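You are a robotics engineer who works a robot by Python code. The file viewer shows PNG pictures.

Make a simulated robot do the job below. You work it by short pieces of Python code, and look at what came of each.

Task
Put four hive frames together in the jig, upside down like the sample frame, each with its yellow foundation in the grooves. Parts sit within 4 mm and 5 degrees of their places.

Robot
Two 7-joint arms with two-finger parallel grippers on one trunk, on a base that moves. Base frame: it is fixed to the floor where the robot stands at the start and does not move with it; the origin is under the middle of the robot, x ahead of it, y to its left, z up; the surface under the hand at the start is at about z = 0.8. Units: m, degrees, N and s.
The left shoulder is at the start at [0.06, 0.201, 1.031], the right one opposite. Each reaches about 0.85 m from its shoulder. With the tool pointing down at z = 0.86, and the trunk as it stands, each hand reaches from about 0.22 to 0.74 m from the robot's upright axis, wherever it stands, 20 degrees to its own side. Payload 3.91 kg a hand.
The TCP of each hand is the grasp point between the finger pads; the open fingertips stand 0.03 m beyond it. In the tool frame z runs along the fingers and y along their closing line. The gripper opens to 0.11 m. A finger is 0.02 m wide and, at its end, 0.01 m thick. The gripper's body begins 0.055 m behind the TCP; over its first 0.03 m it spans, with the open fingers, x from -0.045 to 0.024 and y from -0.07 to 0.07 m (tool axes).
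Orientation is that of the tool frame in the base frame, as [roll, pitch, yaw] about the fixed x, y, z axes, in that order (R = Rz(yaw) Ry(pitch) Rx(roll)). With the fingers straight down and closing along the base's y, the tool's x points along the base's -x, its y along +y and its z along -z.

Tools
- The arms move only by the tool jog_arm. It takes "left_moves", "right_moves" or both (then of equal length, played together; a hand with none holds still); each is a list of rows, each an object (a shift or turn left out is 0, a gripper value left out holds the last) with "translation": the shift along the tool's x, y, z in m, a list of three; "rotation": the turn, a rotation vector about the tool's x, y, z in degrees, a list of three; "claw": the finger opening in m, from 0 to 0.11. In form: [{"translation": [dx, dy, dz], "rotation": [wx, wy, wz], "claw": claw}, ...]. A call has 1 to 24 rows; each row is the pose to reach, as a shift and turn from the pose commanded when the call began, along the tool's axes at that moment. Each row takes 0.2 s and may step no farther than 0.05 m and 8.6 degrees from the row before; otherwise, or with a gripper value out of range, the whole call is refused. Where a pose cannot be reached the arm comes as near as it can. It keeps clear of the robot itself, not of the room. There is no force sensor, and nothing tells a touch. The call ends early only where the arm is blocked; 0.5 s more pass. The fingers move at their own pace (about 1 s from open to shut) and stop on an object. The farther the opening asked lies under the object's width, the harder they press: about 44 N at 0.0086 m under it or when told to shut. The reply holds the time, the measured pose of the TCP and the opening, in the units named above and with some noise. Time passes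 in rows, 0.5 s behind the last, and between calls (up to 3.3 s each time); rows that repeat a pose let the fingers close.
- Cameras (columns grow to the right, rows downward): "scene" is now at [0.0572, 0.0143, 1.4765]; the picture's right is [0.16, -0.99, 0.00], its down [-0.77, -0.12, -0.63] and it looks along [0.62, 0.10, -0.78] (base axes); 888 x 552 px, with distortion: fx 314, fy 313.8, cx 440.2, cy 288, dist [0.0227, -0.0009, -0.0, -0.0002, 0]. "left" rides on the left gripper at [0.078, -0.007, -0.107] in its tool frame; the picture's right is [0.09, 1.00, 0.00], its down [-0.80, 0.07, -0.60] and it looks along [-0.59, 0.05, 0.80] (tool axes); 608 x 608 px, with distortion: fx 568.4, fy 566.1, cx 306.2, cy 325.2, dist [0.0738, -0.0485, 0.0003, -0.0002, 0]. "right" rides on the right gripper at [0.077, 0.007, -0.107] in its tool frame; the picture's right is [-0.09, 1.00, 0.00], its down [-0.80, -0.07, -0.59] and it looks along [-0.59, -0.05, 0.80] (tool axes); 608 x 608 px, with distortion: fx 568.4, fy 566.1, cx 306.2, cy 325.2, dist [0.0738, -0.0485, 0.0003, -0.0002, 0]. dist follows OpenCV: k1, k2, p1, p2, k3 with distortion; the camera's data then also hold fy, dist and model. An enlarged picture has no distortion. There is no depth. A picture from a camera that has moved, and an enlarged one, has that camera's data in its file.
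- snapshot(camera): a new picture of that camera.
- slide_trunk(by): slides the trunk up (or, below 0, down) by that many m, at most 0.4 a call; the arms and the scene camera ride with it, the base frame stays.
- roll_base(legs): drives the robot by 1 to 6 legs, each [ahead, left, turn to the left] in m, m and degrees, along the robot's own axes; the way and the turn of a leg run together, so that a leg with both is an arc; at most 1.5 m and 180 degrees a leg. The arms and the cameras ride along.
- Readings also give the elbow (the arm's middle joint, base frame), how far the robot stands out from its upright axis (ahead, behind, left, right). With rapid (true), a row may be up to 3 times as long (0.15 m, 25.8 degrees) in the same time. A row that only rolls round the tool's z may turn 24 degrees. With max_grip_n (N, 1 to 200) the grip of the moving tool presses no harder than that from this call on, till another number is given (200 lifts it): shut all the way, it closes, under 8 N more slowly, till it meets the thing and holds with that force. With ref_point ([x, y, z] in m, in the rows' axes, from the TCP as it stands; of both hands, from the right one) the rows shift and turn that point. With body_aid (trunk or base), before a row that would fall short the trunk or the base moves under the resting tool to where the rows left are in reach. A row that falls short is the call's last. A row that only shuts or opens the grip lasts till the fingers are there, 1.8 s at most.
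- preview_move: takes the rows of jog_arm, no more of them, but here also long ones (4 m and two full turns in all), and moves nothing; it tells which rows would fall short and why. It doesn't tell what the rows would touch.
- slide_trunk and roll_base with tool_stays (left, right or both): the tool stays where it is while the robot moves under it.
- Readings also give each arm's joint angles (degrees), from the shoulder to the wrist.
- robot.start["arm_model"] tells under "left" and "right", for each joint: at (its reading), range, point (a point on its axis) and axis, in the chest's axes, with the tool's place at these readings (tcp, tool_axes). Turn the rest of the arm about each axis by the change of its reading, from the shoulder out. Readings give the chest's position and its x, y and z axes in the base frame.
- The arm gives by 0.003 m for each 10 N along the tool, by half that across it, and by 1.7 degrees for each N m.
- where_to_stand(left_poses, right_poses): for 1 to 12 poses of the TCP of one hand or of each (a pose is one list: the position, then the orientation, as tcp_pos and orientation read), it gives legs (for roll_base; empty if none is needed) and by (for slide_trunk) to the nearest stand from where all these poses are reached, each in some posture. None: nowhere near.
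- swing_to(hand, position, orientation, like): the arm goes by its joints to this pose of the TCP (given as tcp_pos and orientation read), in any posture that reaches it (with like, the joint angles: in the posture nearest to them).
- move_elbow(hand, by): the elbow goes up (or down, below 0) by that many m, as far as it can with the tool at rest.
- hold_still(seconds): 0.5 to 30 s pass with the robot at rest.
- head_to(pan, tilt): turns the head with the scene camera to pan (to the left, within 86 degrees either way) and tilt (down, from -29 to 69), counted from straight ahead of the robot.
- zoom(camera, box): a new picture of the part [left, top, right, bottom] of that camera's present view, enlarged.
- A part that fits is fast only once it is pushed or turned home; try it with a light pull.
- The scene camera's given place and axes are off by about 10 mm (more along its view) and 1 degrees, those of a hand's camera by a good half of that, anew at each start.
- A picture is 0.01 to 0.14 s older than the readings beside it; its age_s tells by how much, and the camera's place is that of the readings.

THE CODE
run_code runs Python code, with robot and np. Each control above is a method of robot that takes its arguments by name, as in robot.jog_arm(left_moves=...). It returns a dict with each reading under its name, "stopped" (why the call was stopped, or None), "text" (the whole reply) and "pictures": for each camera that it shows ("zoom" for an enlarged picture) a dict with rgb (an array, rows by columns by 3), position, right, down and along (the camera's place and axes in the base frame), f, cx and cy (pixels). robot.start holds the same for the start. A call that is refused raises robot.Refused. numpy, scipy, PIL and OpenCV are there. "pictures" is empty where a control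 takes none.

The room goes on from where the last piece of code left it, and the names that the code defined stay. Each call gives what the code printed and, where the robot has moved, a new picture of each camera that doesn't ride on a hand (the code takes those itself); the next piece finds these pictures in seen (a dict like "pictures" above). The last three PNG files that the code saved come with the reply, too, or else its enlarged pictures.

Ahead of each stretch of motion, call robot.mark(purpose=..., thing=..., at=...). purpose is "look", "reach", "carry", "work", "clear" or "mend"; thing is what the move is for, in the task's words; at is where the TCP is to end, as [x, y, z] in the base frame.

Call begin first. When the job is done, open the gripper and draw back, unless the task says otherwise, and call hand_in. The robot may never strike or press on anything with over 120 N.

Request:
begin()

```text
The code runs in /workdir/runs/start0.
time_s: 0.0
left_tcp_pos: [0.4484, 0.2652, 1.0819]
left_orientation: [-180.0, -0.1, -180.0]
left_width: 0.1101
left_joint angles: [-2.6, 14.0, 2.0, 87.9, -20.8, 80.3, 8.5]
left_elbow: [0.1426, 0.3096, 1.3392]
right_tcp_pos: [0.4367, -0.0864, 1.1134]
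right_orientation: [180.0, 0.0, 180.0]
right_width: 0.1101
right_joint angles: [-6.8, 24.4, 31.1, 83.0, -28.2, 88.9, 40.8]
right_elbow: [0.2004, -0.2907, 1.3246]
trunk travel left (down, up): [-0.475, 0.115]
robot x, y, heading: [0.0007, 0.0008, 0.3]
stands out: [0.493, 0.287, 0.376, 0.37]
chest position: [0.002, -0.0003, 1.0307]
chest axes: [[1.0, 0.0, -0.0017], [0.0, 1.0, -0.0003], [0.0017, 0.0003, 1.0]]
head pan, tilt: [9.2, 50.9]
at 0 s; pictures: scene
```

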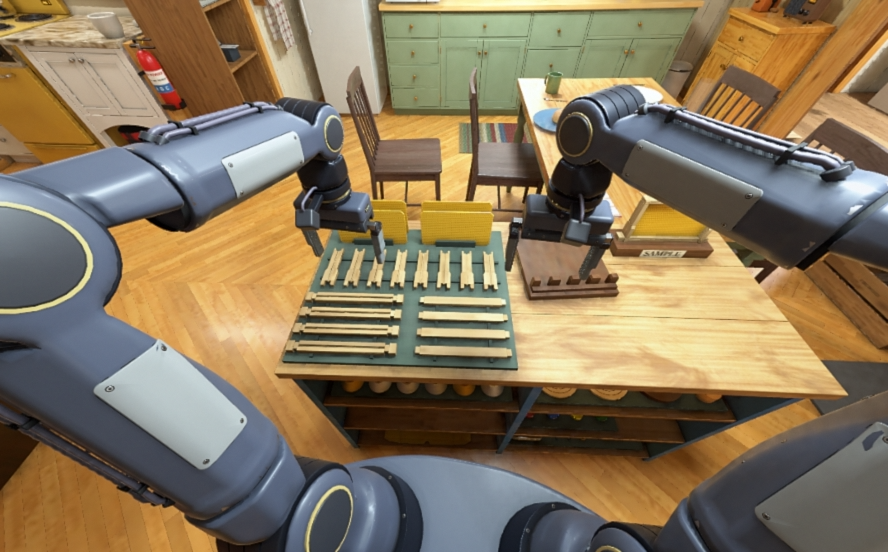

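```python
from PIL import Image
import json
def save(p,name):
    Image.fromarray(p['rgb']).save(name)
def meta(p): return {k:(np.round(v,4).tolist() if isinstance(v,(np.ndarray,list)) else v) for k,v in p.items() if k!='rgb'}
print(robot.start.keys())
print(meta(robot.start['pictures']['scene']))
z1=robot.zoom(camera='scene',box=[270,190,530,380]); z1=z1['pictures']['zoom']; print(meta(z1), z1['rgb'].shape); save(z1,'z1.png')
z2=robot.zoom(camera='scene',box=[500,200,640,310])['pictures']['zoom']; save(z2,'z2.png')
z3=robot.zoom(camera='scene',box=[595,170,735,280])['pictures']['zoom']; save(z3,'z3.png')
```

```text
dict_keys(['stopped', 'text', 'time_s', 'left_tcp_pos', 'left_orientation', 'left_width', 'left_joint angles', 'left_elbow', 'right_tcp_pos', 'right_orientation', 'right_width', 'right_joint angles', 'right_elbow', 'trunk travel left (down, up)', 'robot x, y, heading', 'stands out', 'chest position', 'chest axes', 'head pan, tilt', 'pictures', 'arm_model'])
{'position': [0.0572, 0.0143, 1.4765], 'right': [0.1606, -0.987, 0.0], 'down': [-0.7666, -0.1247, -0.6298], 'along': [0.6217, 0.1011, -0.7767], 'f': 314.0, 'cx': 440.2, 'cy': 288.0, 'fy': 313.8, 'dist': [0.0227, -0.0009, -0.0, -0.0002, 0.0], 'model': 'radial', 'age_s': 0.024}
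{'position': [0.0572, 0.0143, 1.4765], 'right': [0.1606, -0.987, 0.0], 'down': [-0.7666, -0.1247, -0.6298], 'along': [0.6217, 0.1011, -0.7767], 'f': 909.6, 'cx': 558.9, 'cy': 283.3, 'age_s': 0.024} (549, 888, 3)
at 0 s; pictures: z1.png, z2.png, z3.png
```

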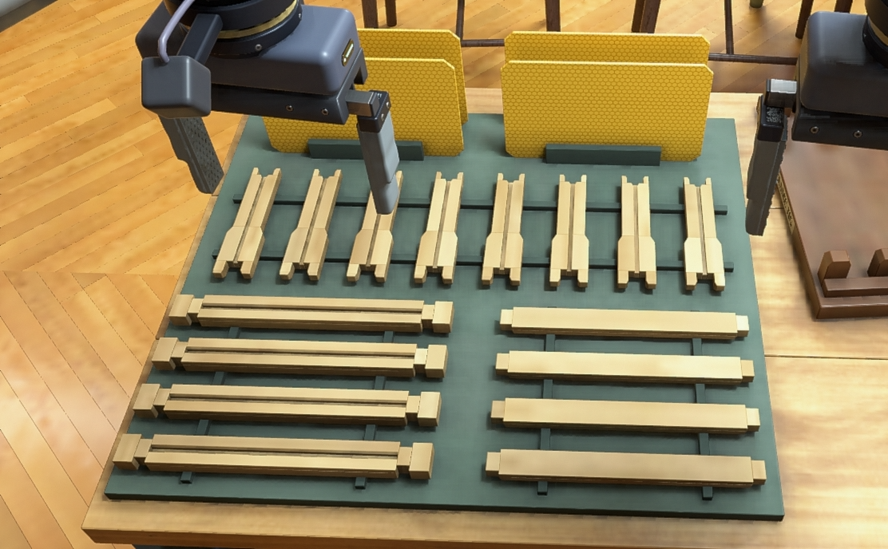

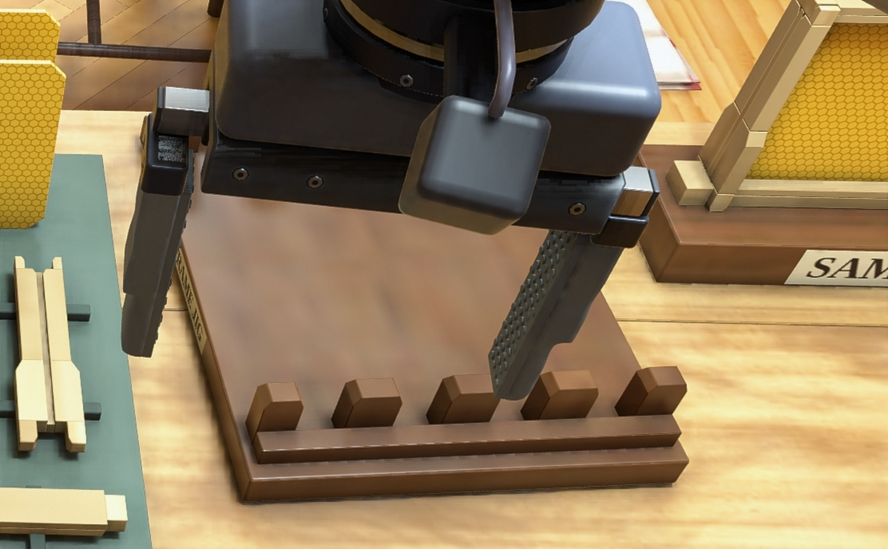

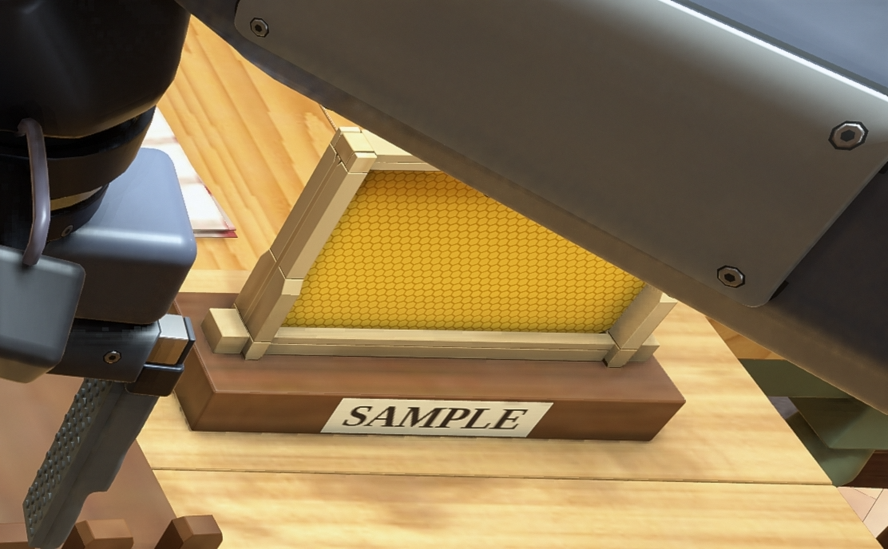

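```python
L0=robot.snapshot(camera='left')['pictures']['left']; R0=robot.snapshot(camera='right')['pictures']['right']
save(L0,'L0.png'); save(R0,'R0.png'); print(meta(L0)); print(meta(R0))
print(robot.start['arm_model'])
```

```text
{'position': [0.3711, 0.2592, 1.1888], 'right': [-0.0877, 0.9961, -0.001], 'down': [0.8014, 0.0711, 0.594], 'along': [0.5918, 0.0513, -0.8045], 'f': 568.4, 'cx': 306.2, 'cy': 325.2, 'fy': 566.1, 'dist': [0.0738, -0.0485, 0.0003, -0.0002, 0.0], 'model': 'radial', 'age_s': 0.039}
{'position': [0.3601, -0.0811, 1.222], 'right': [0.0888, 0.996, -0.0006], 'down': [0.802, -0.0711, 0.593], 'along': [0.5907, -0.0532, -0.8051], 'f': 568.4, 'cx': 306.2, 'cy': 325.2, 'fy': 566.1, 'dist': [0.0738, -0.0485, 0.0003, -0.0002, 0.0], 'model': 'radial', 'age_s': 0.032}
{'left': {'at': [-2.63, 14.02, 2.01, 87.94, -20.78, 80.34, 8.52], 'range': [[-129.0, 129.0], [-84.0, 118.0], [-147.0, 147.0], [2.0, 152.0], [-164.0, 164.0], [-115.0, 115.0], [-172.0, 172.0]], 'point': [[0.0585, 0.1459, -0.1508], [0.0582, 0.2011, 0.0004], [0.0826, 0.2337, 0.0932], [0.1395, 0.3099, 0.3099], [0.2369, 0.2953, 0.2934], [0.4438, 0.2643, 0.2583], [0.444, 0.2643, 0.1883]], 'axis': [[-0.0016, 0.3426, 0.9395], [0.0466, 0.9385, -0.3422], [-0.2405, -0.3219, -0.9157], [0.0806, 0.9335, -0.3494], [-0.9753, 0.1461, 0.1655], [0.1483, 0.9889, 0.0006], [-0.0025, -0.0003, 1.0]], 'slides': [False, False, False, False, False, False, False], 'tcp': [0.4443, 0.2644, 0.0533], 'tool_axes': [[-1.0, 0.0001, -0.0025], [0.0001, 1.0, 0.0003], [0.0025, 0.0003, -1.0]]}, 'right': {'at': [-6.83, 24.39, 31.08, 83.05, -28.24, 88.89, 40.81], 'range': [[-129.0, 129.0], [-84.0, 118.0], [-147.0, 147.0], [2.0, 152.0], [-164.0, 164.0], [-115.0, 115.0], [-172.0, 172.0]], 'point': [[0.0585, -0.1465, -0.1509], [0.0582, -0.2017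, 0.0003], [0.0996, -0.2288, 0.0888], [0.1963, -0.2918, 0.2953], [0.2719, -0.2266, 0.2937], [0.4326, -0.0882, 0.2902], [0.4328, -0.0881, 0.2202]], 'axis': [[0.0016, 0.3432, -0.9393], [-0.1196, 0.9326, 0.3406], [0.4085, -0.2664, 0.873], [-0.5695, 0.673, 0.4719], [0.7575, 0.6526, -0.0166], [-0.6527, 0.7576, -0.0013], [0.0029, 0.0008, -1.0]], 'slides': [False, False, False, False, False, False, False], 'tcp': [0.4332, -0.088, 0.0852], 'tool_axes': [[-1.0, 0.001, -0.0029], [0.001, 1.0, 0.0008], [0.0029, 0.0008, -1.0]]}}
at 0 s; pictures: L0.png, R0.png
```

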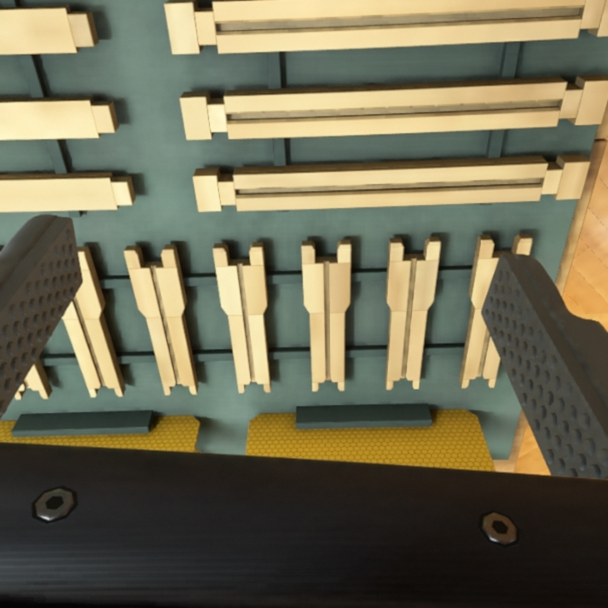

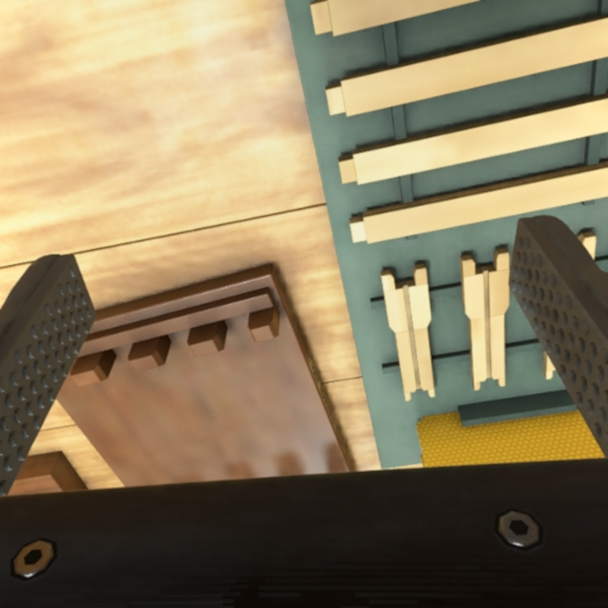

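```python
def zoom(cam,box,name):
    p=robot.zoom(camera=cam,box=box)['pictures']['zoom']; save(p,name); return p
za=zoom('left',[160,130,290,260],'za.png')
zb=zoom('left',[270,220,460,410],'zb.png')
zc=zoom('left',[30,70,170,210],'zc.png')
```

```text
at 0 s; pictures: za.png, zb.png, zc.png
```

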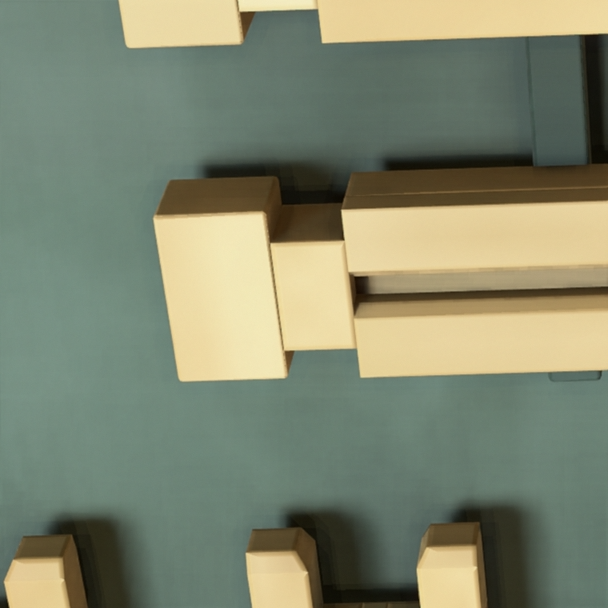

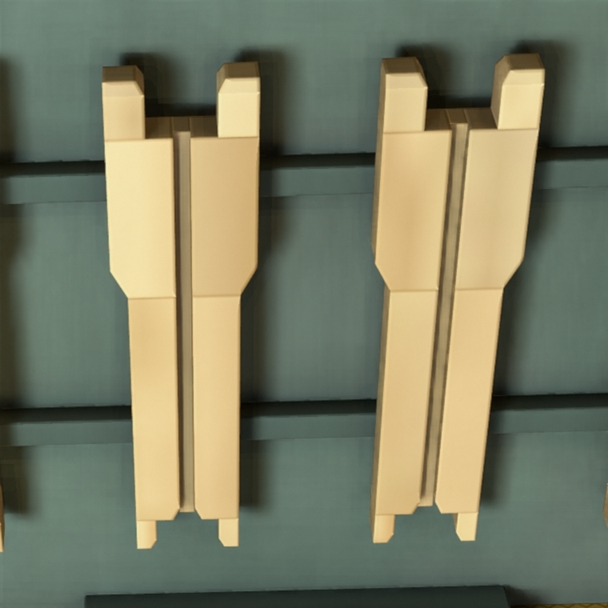

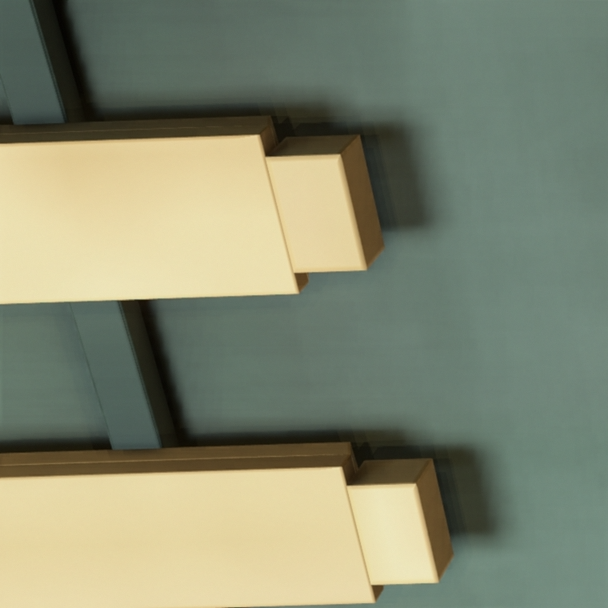

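```python
zd=zoom('scene',[615,195,685,265],'zd.png')
ze=zoom('scene',[665,210,725,260],'ze.png')
zf=zoom('right',[50,230,310,430],'zf.png')
```

```text
at 0 s; pictures: zd.png, ze.png, zf.png
```

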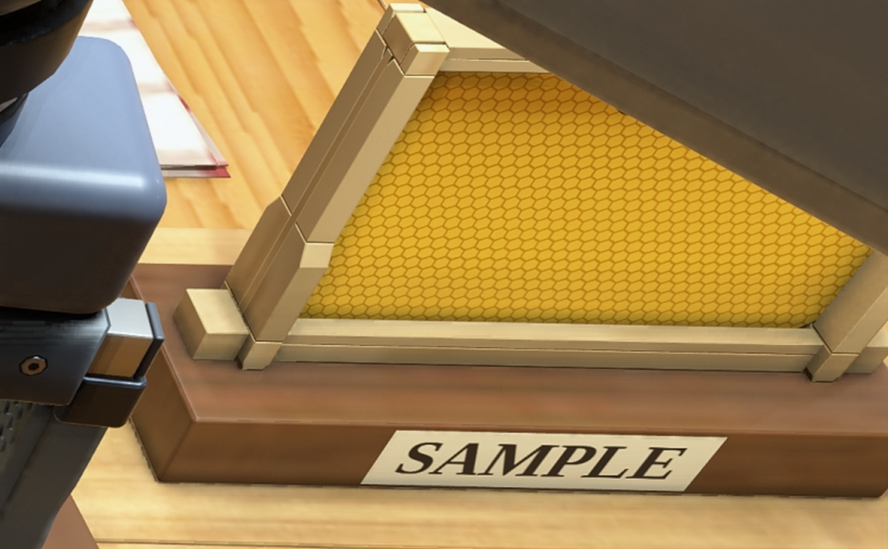

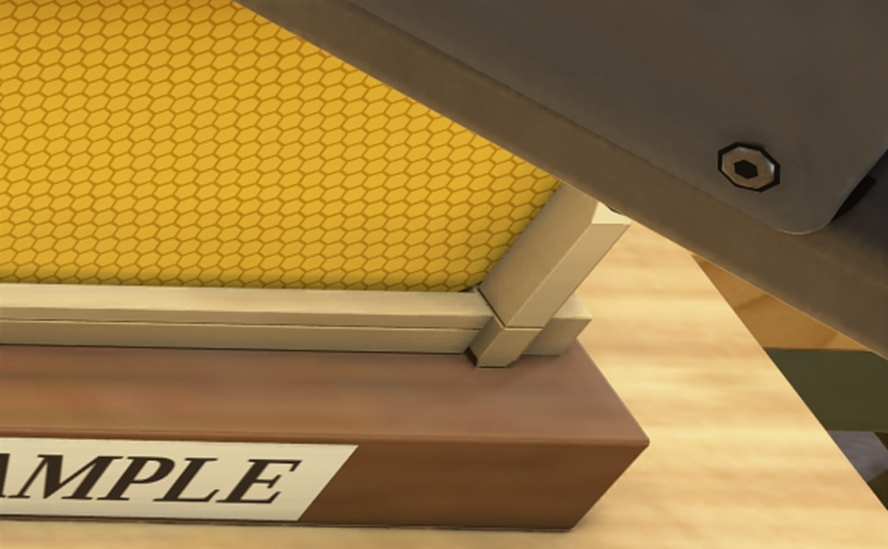

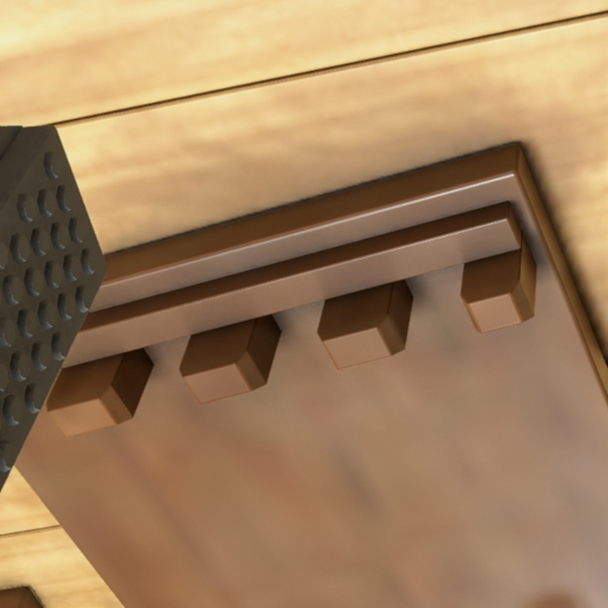

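```python
import cv2
from scipy.spatial.transform import Rotation as Rot
from scipy.optimize import least_squares
np.set_printoptions(precision=4,suppress=True,linewidth=160)
S0=robot.start['pictures']['scene']
def camR(p): return np.array([p['right'],p['down'],p['along']],float).T
def normpt(p,uv):
    uv=np.array(uv,float).reshape(-1,1,2)
    K=np.array([[p['f'],0,p['cx']],[0,p.get('fy',p['f']),p['cy']],[0,0,1]])
    d=np.array(p.get('dist',[0,0,0,0,0]),float)
    return cv2.undistortPointsIter(uv,K,d,None,None,(3,50,1e-10)).reshape(-1,2)
def ray(p,uv):
    n=normpt(p,uv)[0]; d=camR(p)@np.array([n[0],n[1],1.]); return np.array(p['position'],float),d/np.linalg.norm(d)
def hit(p,uv,z):
    o,d=ray(p,uv); return o+d*(z-o[2])/d[2]
def tri(obs):
    A=np.zeros((3,3));b=np.zeros(3);rs=[ray(p,uv) for p,uv in obs]
    for o,d in rs:
        M=np.eye(3)-np.outer(d,d);A+=M;b+=M@o
    X=np.linalg.solve(A,b)
    return X,[round(float(np.linalg.norm(np.cross(X-o,d)))*1000,1) for o,d in rs]
def proj(p,X):
    X=np.array(X,float).reshape(-1,3); c=(X-np.array(p['position']))@camR(p)
    K=np.array([[p['f'],0,p['cx']],[0,p.get('fy',p['f']),p['cy']],[0,0,1]])
    d=np.array(p.get('dist',[0,0,0,0,0]),float)
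    return cv2.projectPoints(c,np.zeros(3),np.zeros(3),K,d)[0].reshape(-1,2)
print(meta(za))
# top bar 4 (farthest) right ear corners
print(tri([(z1,(452,302)),(za,(155,216))]), tri([(z1,(451,319)),(za,(155,216))]))
print('mat',[hit(z1,u,0.805) for u in [(106,494),(783,516),(734,119),(249,116)]])
print('top bars',[hit(z1,u,0.825) for u in [(120,434),(113,458),(434,444),(431,470),(175,294),(168,310),(453,302),(451,319)]])
print('bottom',[hit(z1,u,0.825) for u in [(488,452),(765,461),(502,309),(748,316)]])
print('end bars',[hit(z1,u,0.82) for u in [(232,275),(266,170),(705,285),(697,179)]])
print('found',[hit(z1,u,0.81) for u in [(506,156),(702,160),(463,154),(273,150)]])
print('jig',[hit(z2,u,0.8) for u in [(244,501),(675,484)]],[hit(z2,u,0.815) for u in [(246,483),(688,462),(175,240)]])
print('sample',[hit(z3,u,0.8) for u in [(191,430),(650,440)]],[hit(z3,u,0.83) for u in [(245,358),(612,366)]])
```

```text
{'position': [0.3711, 0.2592, 1.1888], 'right': [-0.0877, 0.9961, -0.001], 'down': [0.8014, 0.0711, 0.594], 'along': [0.5918, 0.0513, -0.8045], 'f': 2671.6, 'cx': 683.3, 'cy': 914.1, 'age_s': 0.039}
(array([0.5273, 0.193 , 0.8324]), [8.5, 8.5]) (array([0.5314, 0.1928, 0.8093]), [2.4, 2.4])
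mat [array([0.3223, 0.4246, 0.805 ]), array([ 0.3903, -0.1103,  0.805 ]), array([ 0.8585, -0.0529,  0.805 ]), array([0.7766, 0.482 , 0.805 ])]
top bars [array([0.3657, 0.426 , 0.825 ]), array([0.3444, 0.4215, 0.825 ]), array([0.3978, 0.1717, 0.825 ]), array([0.3749, 0.1684, 0.825 ]), array([0.5099, 0.4432, 0.825 ]), array([0.4916, 0.4417, 0.825 ]), array([0.5417, 0.1904, 0.825 ]), array([0.5227, 0.1877, 0.825 ])]
bottom [array([0.3977, 0.1272, 0.825 ]), array([ 0.4253, -0.0921,  0.825 ]), array([0.541 , 0.1449, 0.825 ]), array([ 0.5687, -0.0742,  0.825 ])]
end bars [array([0.5434, 0.4034, 0.82  ]), array([0.6829, 0.4228, 0.82  ]), array([ 0.6025, -0.0344,  0.82  ]), array([ 0.7412, -0.0178,  0.82  ])]
found [array([0.7538, 0.1846, 0.81  ]), array([ 0.7811, -0.0216,  0.81  ]), array([0.7495, 0.2305, 0.81  ]), array([0.7229, 0.4327, 0.81  ])]
jig [array([ 0.5949, -0.1404,  0.8   ]), array([ 0.6442, -0.3713,  0.8   ])] [array([ 0.5953, -0.1382,  0.815 ]), array([ 0.6477, -0.3724,  0.815 ]), array([ 0.7763, -0.0989,  0.815 ])]
sample [array([ 0.8029, -0.3884,  0.8   ]), array([ 0.8382, -0.6576,  0.8   ])] [array([ 0.8379, -0.4132,  0.83  ]), array([ 0.8658, -0.6275,  0.83  ])]
at 0 s; pictures: none, as the robot has not moved
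```

```python
zg=zoom('scene',[270,350,690,552],'zg.png')
print('table front',[hit(S0,u,0.8) for u in [(277,374),(550,385),(847,396)]])
print('legs',[hit(S0,u,0.0) for u in [(358,446),(500,453),(645,460)]])
for z in (0.2,0.3,0.4): print('base',z,[hit(S0,u,z)[:2] for u in [(350,464),(390,457),(430,456),(480,463),(530,479),(570,497),(592,512)]])
for poses in ([[0.86,-0.2,0.95,180,0,180]],[[0.82,0.1,0.92,180,0,97]],[[0.86,-0.28,0.95,180,0,180],[0.80,0.33,0.92,180,0,97]],[[0.9,-0.2,0.95,180,0,180]],[[0.95,-0.2,0.95,180,0,180]]):
    try:
        r=robot.where_to_stand(right_poses=poses); print(r['text'])
    except Exception as e: print('E',e)
```

```text
table front [array([0.293 , 0.4254, 0.8   ]), array([ 0.3651, -0.1815,  0.8   ]), array([ 0.4468, -0.7925,  0.8   ])]
legs [array([0.3233, 0.4137, 0.    ]), array([ 0.3934, -0.1871,  0.    ]), array([ 0.4684, -0.7796, -0.    ])]
base 0.2 [array([0.2269, 0.3686]), array([0.2707, 0.2333]), array([0.2968, 0.0907]), array([ 0.3038, -0.0903]), array([ 0.2836, -0.2658]), array([ 0.2537, -0.3971]), array([ 0.2241, -0.4636])]
base 0.3 [array([0.2136, 0.3408]), array([0.254 , 0.2161]), array([0.2781, 0.0847]), array([ 0.2845, -0.0821]), array([ 0.2659, -0.2438]), array([ 0.2383, -0.3648]), array([ 0.211 , -0.4261])]
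base 0.4 [array([0.2003, 0.3131]), array([0.2372, 0.199 ]), array([0.2593, 0.0788]), array([ 0.2652, -0.0739]), array([ 0.2482, -0.2219]), array([ 0.2229, -0.3326]), array([ 0.1979, -0.3887])]
legs: [[0.075, -0.075, 0.0], [0.0, 0.0, 60.0]]
by: 0.1
legs: [[0.075, -0.075, 0.0], [0.0, 0.0, 90.0]]
by: 0.1
legs: [[1.2, 0.225, 0.0], [0.0, 0.0, -15.0]]
by: 0.1
legs: [[1.2, 0.15, 0.0]]
by: 0.0
legs: [[1.2, 0.15, 0.0]]
by: 0.0
at 0 s; pictures: scene, zg.png
```

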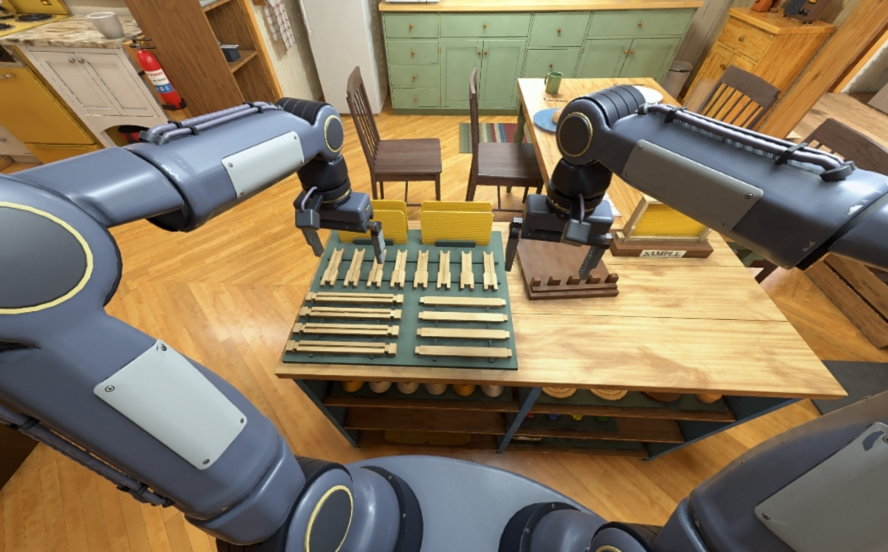

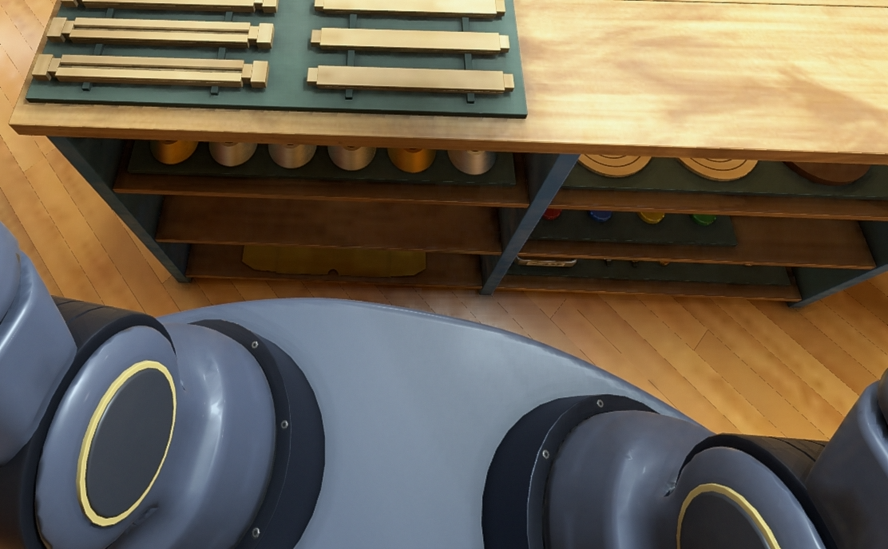

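```python
import time
t=time.time()
for i in range(6):
    r=robot.snapshot(camera='right'); p=r['pictures']['right']
    print({k:v for k,v in r.items() if k not in('pictures','text')}, p['position'],p['along'])
print(time.time()-t); print(r['text'])
r=robot.preview_move(right_moves=[{'translation':[-0.3,0,0.1]}]); print(r)
```

```text
{'stopped': None, 'taken': ''} [ 0.3601 -0.0811  1.222 ] [ 0.5907 -0.0532 -0.8051]
{'stopped': None, 'taken': ''} [ 0.3601 -0.0811  1.222 ] [ 0.5907 -0.0532 -0.8051]
{'stopped': None, 'taken': ''} [ 0.3601 -0.0811  1.222 ] [ 0.5907 -0.0532 -0.8051]
{'stopped': None, 'taken': ''} [ 0.3601 -0.0811  1.222 ] [ 0.5907 -0.0532 -0.8051]
{'stopped': None, 'taken': ''} [ 0.3601 -0.0811  1.222 ] [ 0.5907 -0.0532 -0.8051]
{'stopped': None, 'taken': ''} [ 0.3601 -0.0811  1.222 ] [ 0.5907 -0.0532 -0.8051]
4.3895792961120605
taken
{'stopped': None, 'text': 'right hand would fall short: row 1 (row 1: joint 4 at its end (1 is at the shoulder); short by 0.072 m and 0.0 degrees; no clear posture reaches the last pose from here; it does with the base 0.2 m ahead and 0.0 to the left; with body_aid the robot looks for a place from which the rows are in reach)', 'right hand would fall short': 'row 1 (row 1: joint 4 at its end (1 is at the shoulder); short by 0.072 m and 0.0 degrees; no clear posture reaches the last pose from here; it does with the base 0.2 m ahead and 0.0 to the left; with body_aid the robot looks for a place from which the rows are in reach)', 'pictures': {}}
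at 0 s; pictures: scene
```

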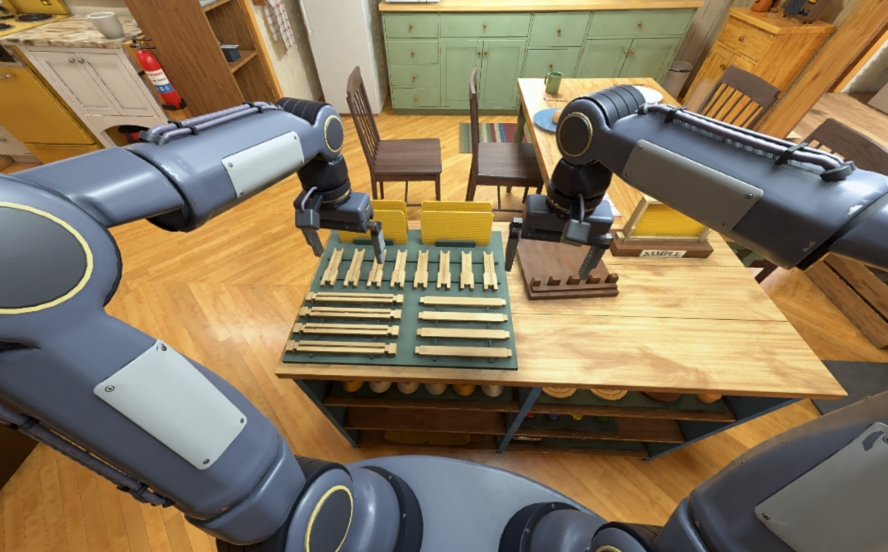

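```python
import pickle,os
VIEWS={}
def mosaic(cam,box,nx,ny,scale,name=None):
    l,t,r,b=box; tiles=[]
    for j in range(ny):
        for i in range(nx):
            w=(r-l)/nx;h=(b-t)/ny
            bb=[max(0,l+i*w-4),max(0,t+j*h-4),min(888 if cam=='scene' else 608,l+(i+1)*w+4),min(552 if cam=='scene' else 608,t+(j+1)*h+4)]
            tiles.append(robot.zoom(camera=cam,box=[int(round(x)) for x in bb])['pictures']['zoom'])
    f0=314. if cam=='scene' else 568.4; F=f0*scale
    ext=np.array([[(0-p['cx'])/p['f'],(0-p['cy'])/p['f'],(p['rgb'].shape[1]-1-p['cx'])/p['f'],(p['rgb'].shape[0]-1-p['cy'])/p['f']] for p in tiles])
    x0,y0=ext[:,0].min(),ext[:,1].min();x1,y1=ext[:,2].max(),ext[:,3].max()
    W=int((x1-x0)*F);H=int((y1-y0)*F);cx=-x0*F;cy=-y0*F
    acc=np.zeros((H,W,3),np.float32);ws=np.zeros((H,W),np.float32)
    for p in tiles:
        s=F/p['f'];M=np.array([[s,0,cx-s*p['cx']],[0,s,cy-s*p['cy']]])
        h,w=p['rgb'].shape[:2]; yy,xx=np.mgrid[:h,:w]; wt=np.clip(np.minimum(np.minimum(xx,w-1-xx),np.minimum(yy,h-1-yy))-1,0,20).astype(np.float32)
        im=cv2.warpAffine(p['rgb'].astype(np.float32),M,(W,H),flags=cv2.INTER_LINEAR);wt=cv2.warpAffine(wt,M,(W,H))
        acc+=im*wt[...,None];ws+=wt
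    out={k:tiles[0][k] for k in('position','right','down','along')}
    out.update(rgb=(acc/np.maximum(ws,1e-6)[...,None]).astype(np.uint8),f=F,cx=cx,cy=cy,cam=cam)
    if name: VIEWS[name]=out; pickle.dump(out,open(f'view_{name}.pkl','wb'))
    return out
t=time.time()
mL0=mosaic('left',[0,0,608,470],3,3,3,'L0'); mR0=mosaic('right',[0,0,608,500],3,3,3,'R0'); mS0=mosaic('scene',[270,180,730,400],4,3,6,'S0')
print(time.time()-t, mL0['rgb'].shape,mR0['rgb'].shape,mS0['rgb'].shape)
save(mL0,'mL0.png');save(mS0,'mS0.png')
```

```text
34.43603873252869 (1481, 1792, 3) (1555, 1792, 3) (1363, 2839, 3)
at 0 s; pictures: mL0.png
```

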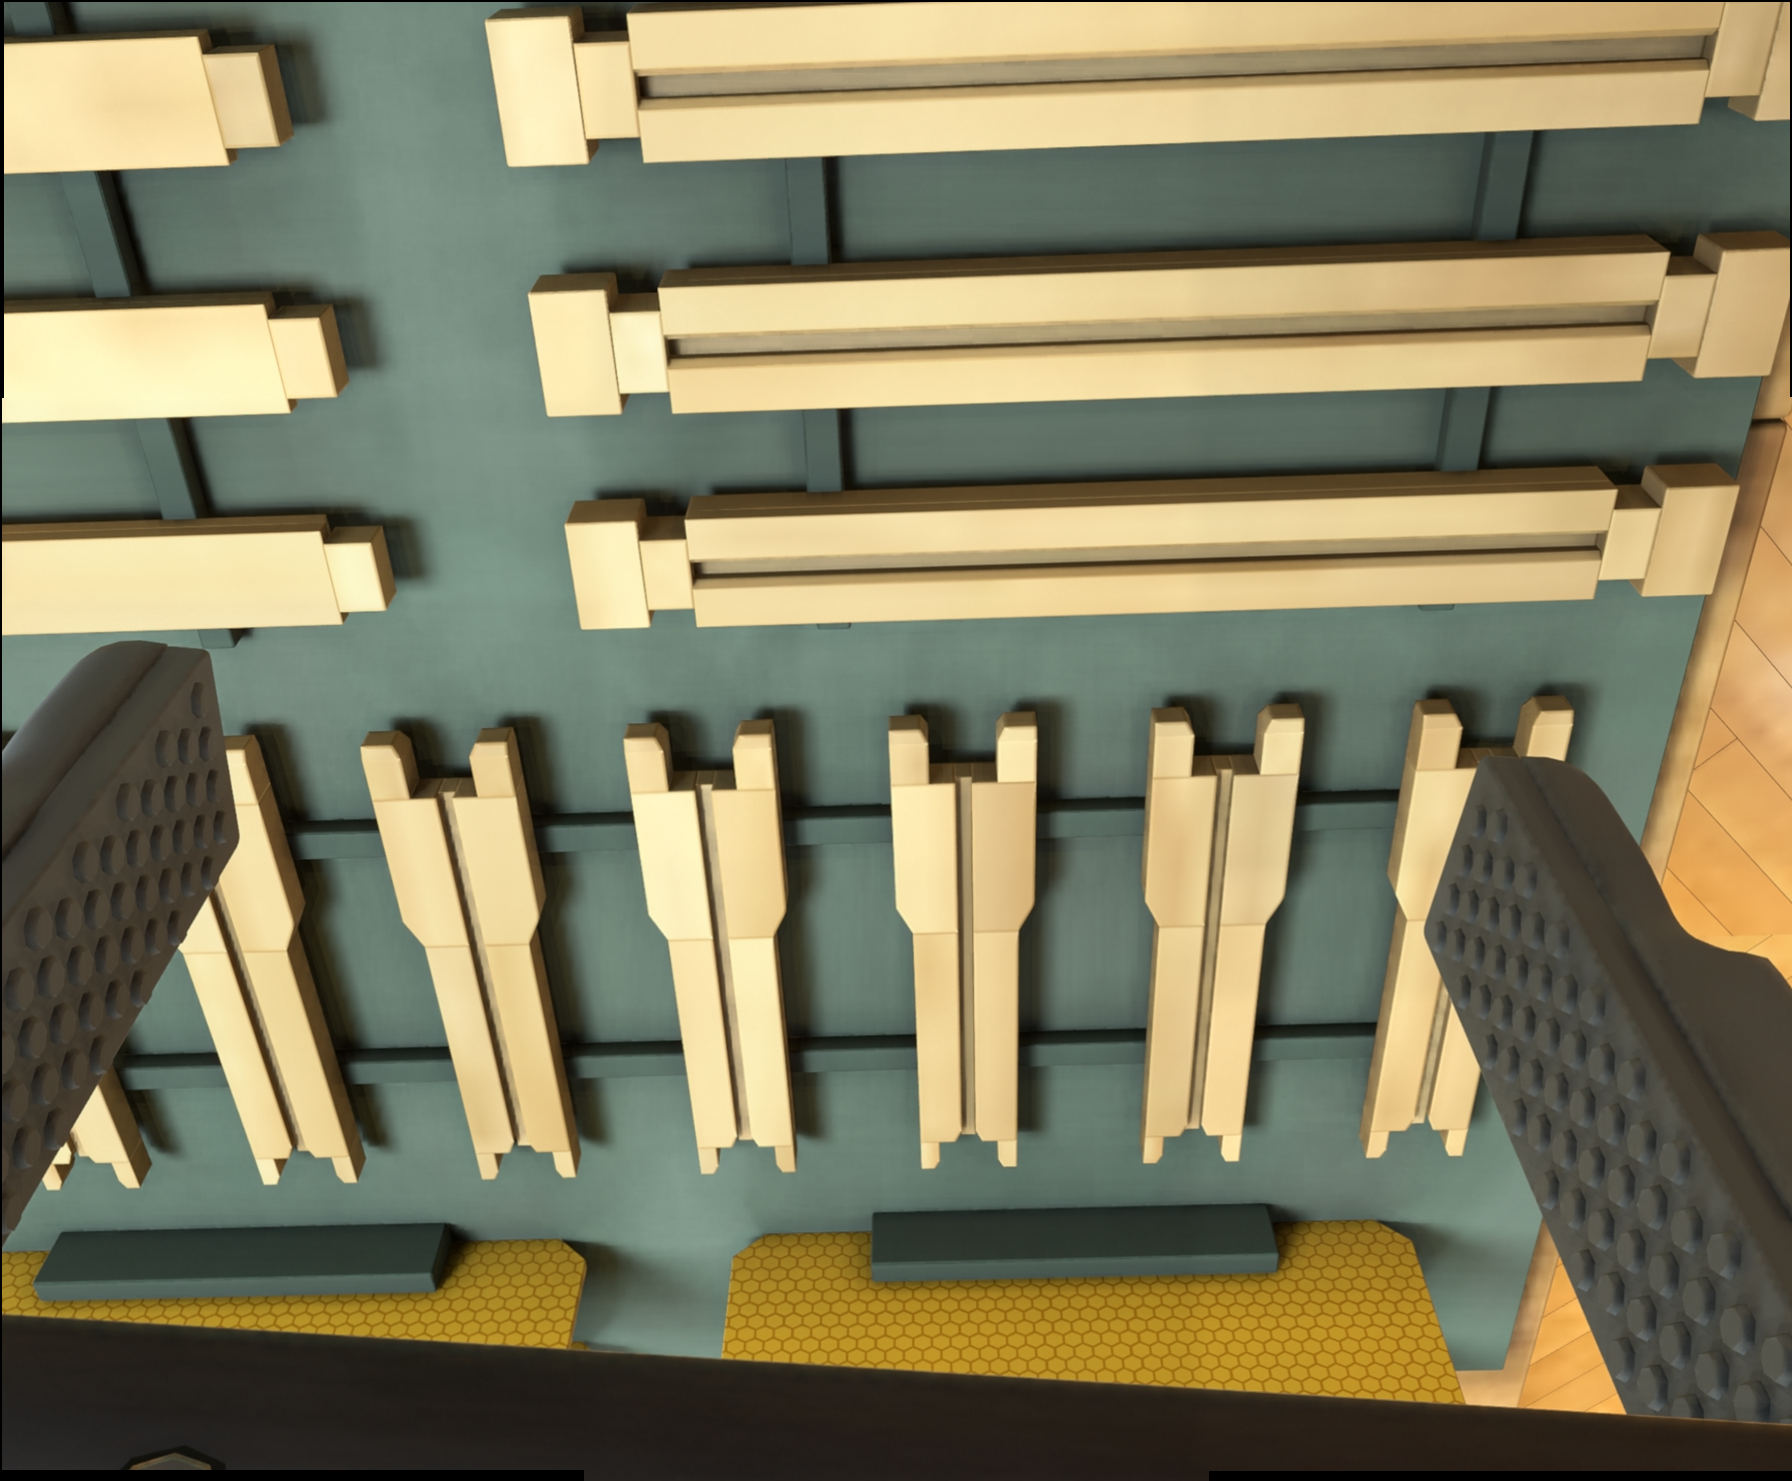

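View /workdir/runs/start0/mS0.png

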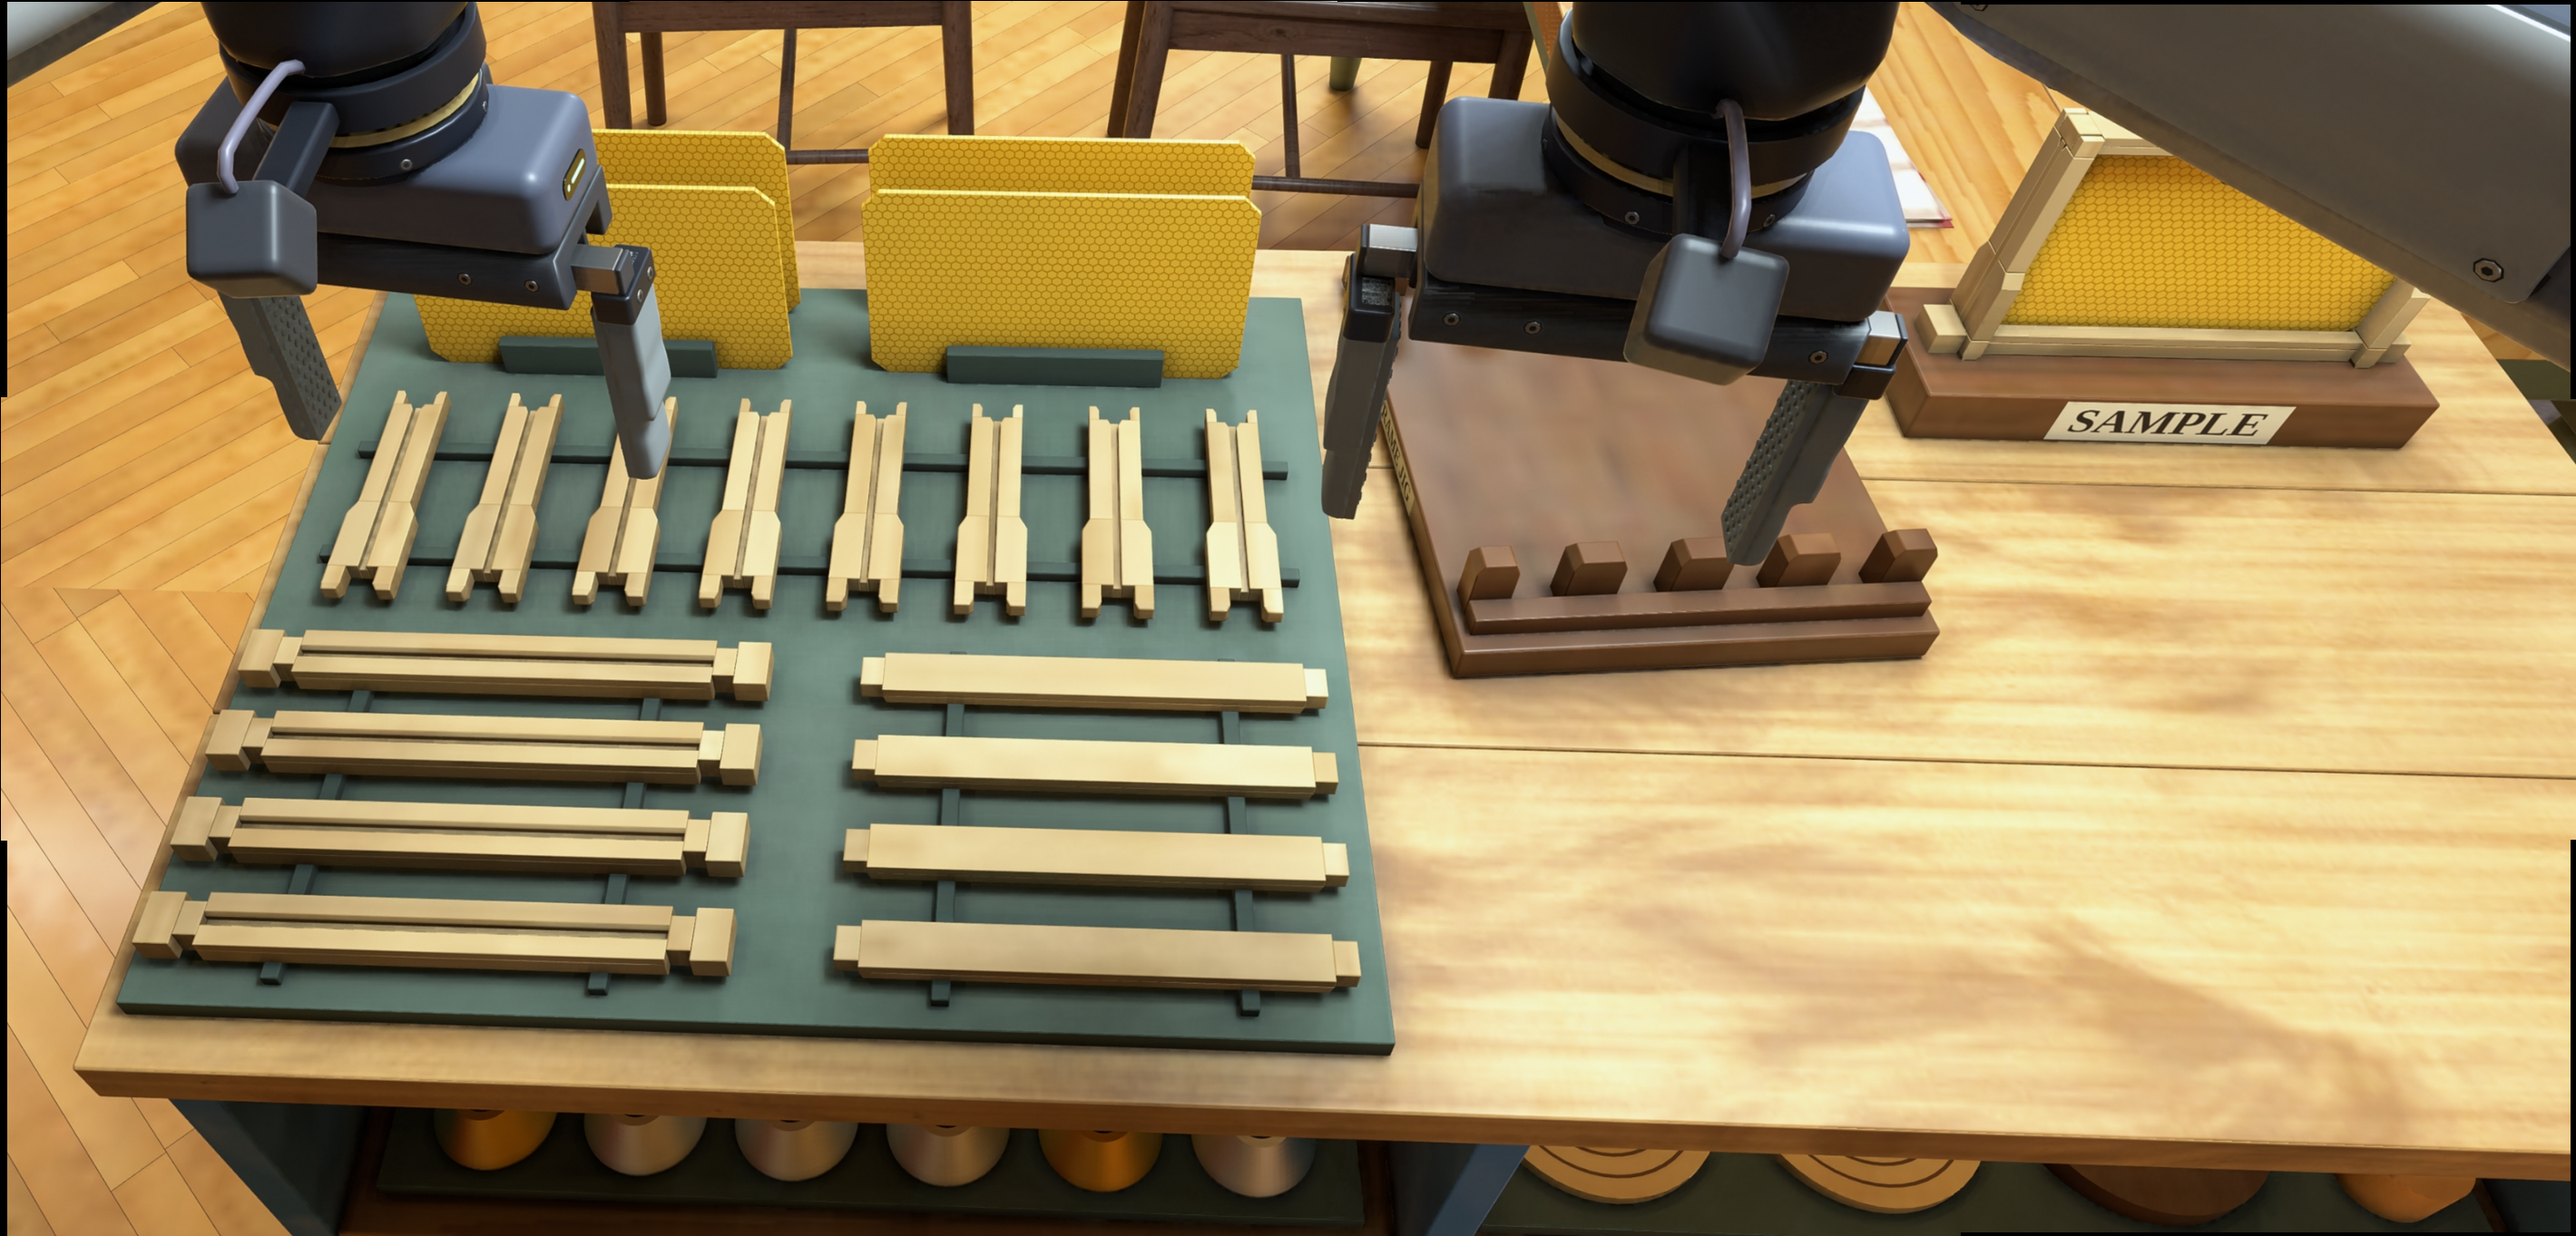

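```python
def crop(p,box,name=None,s=1):
    l,t,r,b=[int(x) for x in box]; q=dict(p); im=p['rgb'][t:b,l:r]
    if s!=1: im=cv2.resize(im,None,fx=s,fy=s,interpolation=cv2.INTER_CUBIC if s>1 else cv2.INTER_AREA)
    q.update(rgb=im,f=p['f']*s,cx=(p['cx']-l+.5)*s-.5,cy=(p['cy']-t+.5)*s-.5)
    if 'fy' in p: q['fy']=p['fy']*s
    if name: save(q,name)
    return q
save(mR0,'mR0.png'); cS0=crop(mS0,[0,80,1650,1250],'cS0.png')
```

```text
at 0 s; pictures: mR0.png, cS0.png
```

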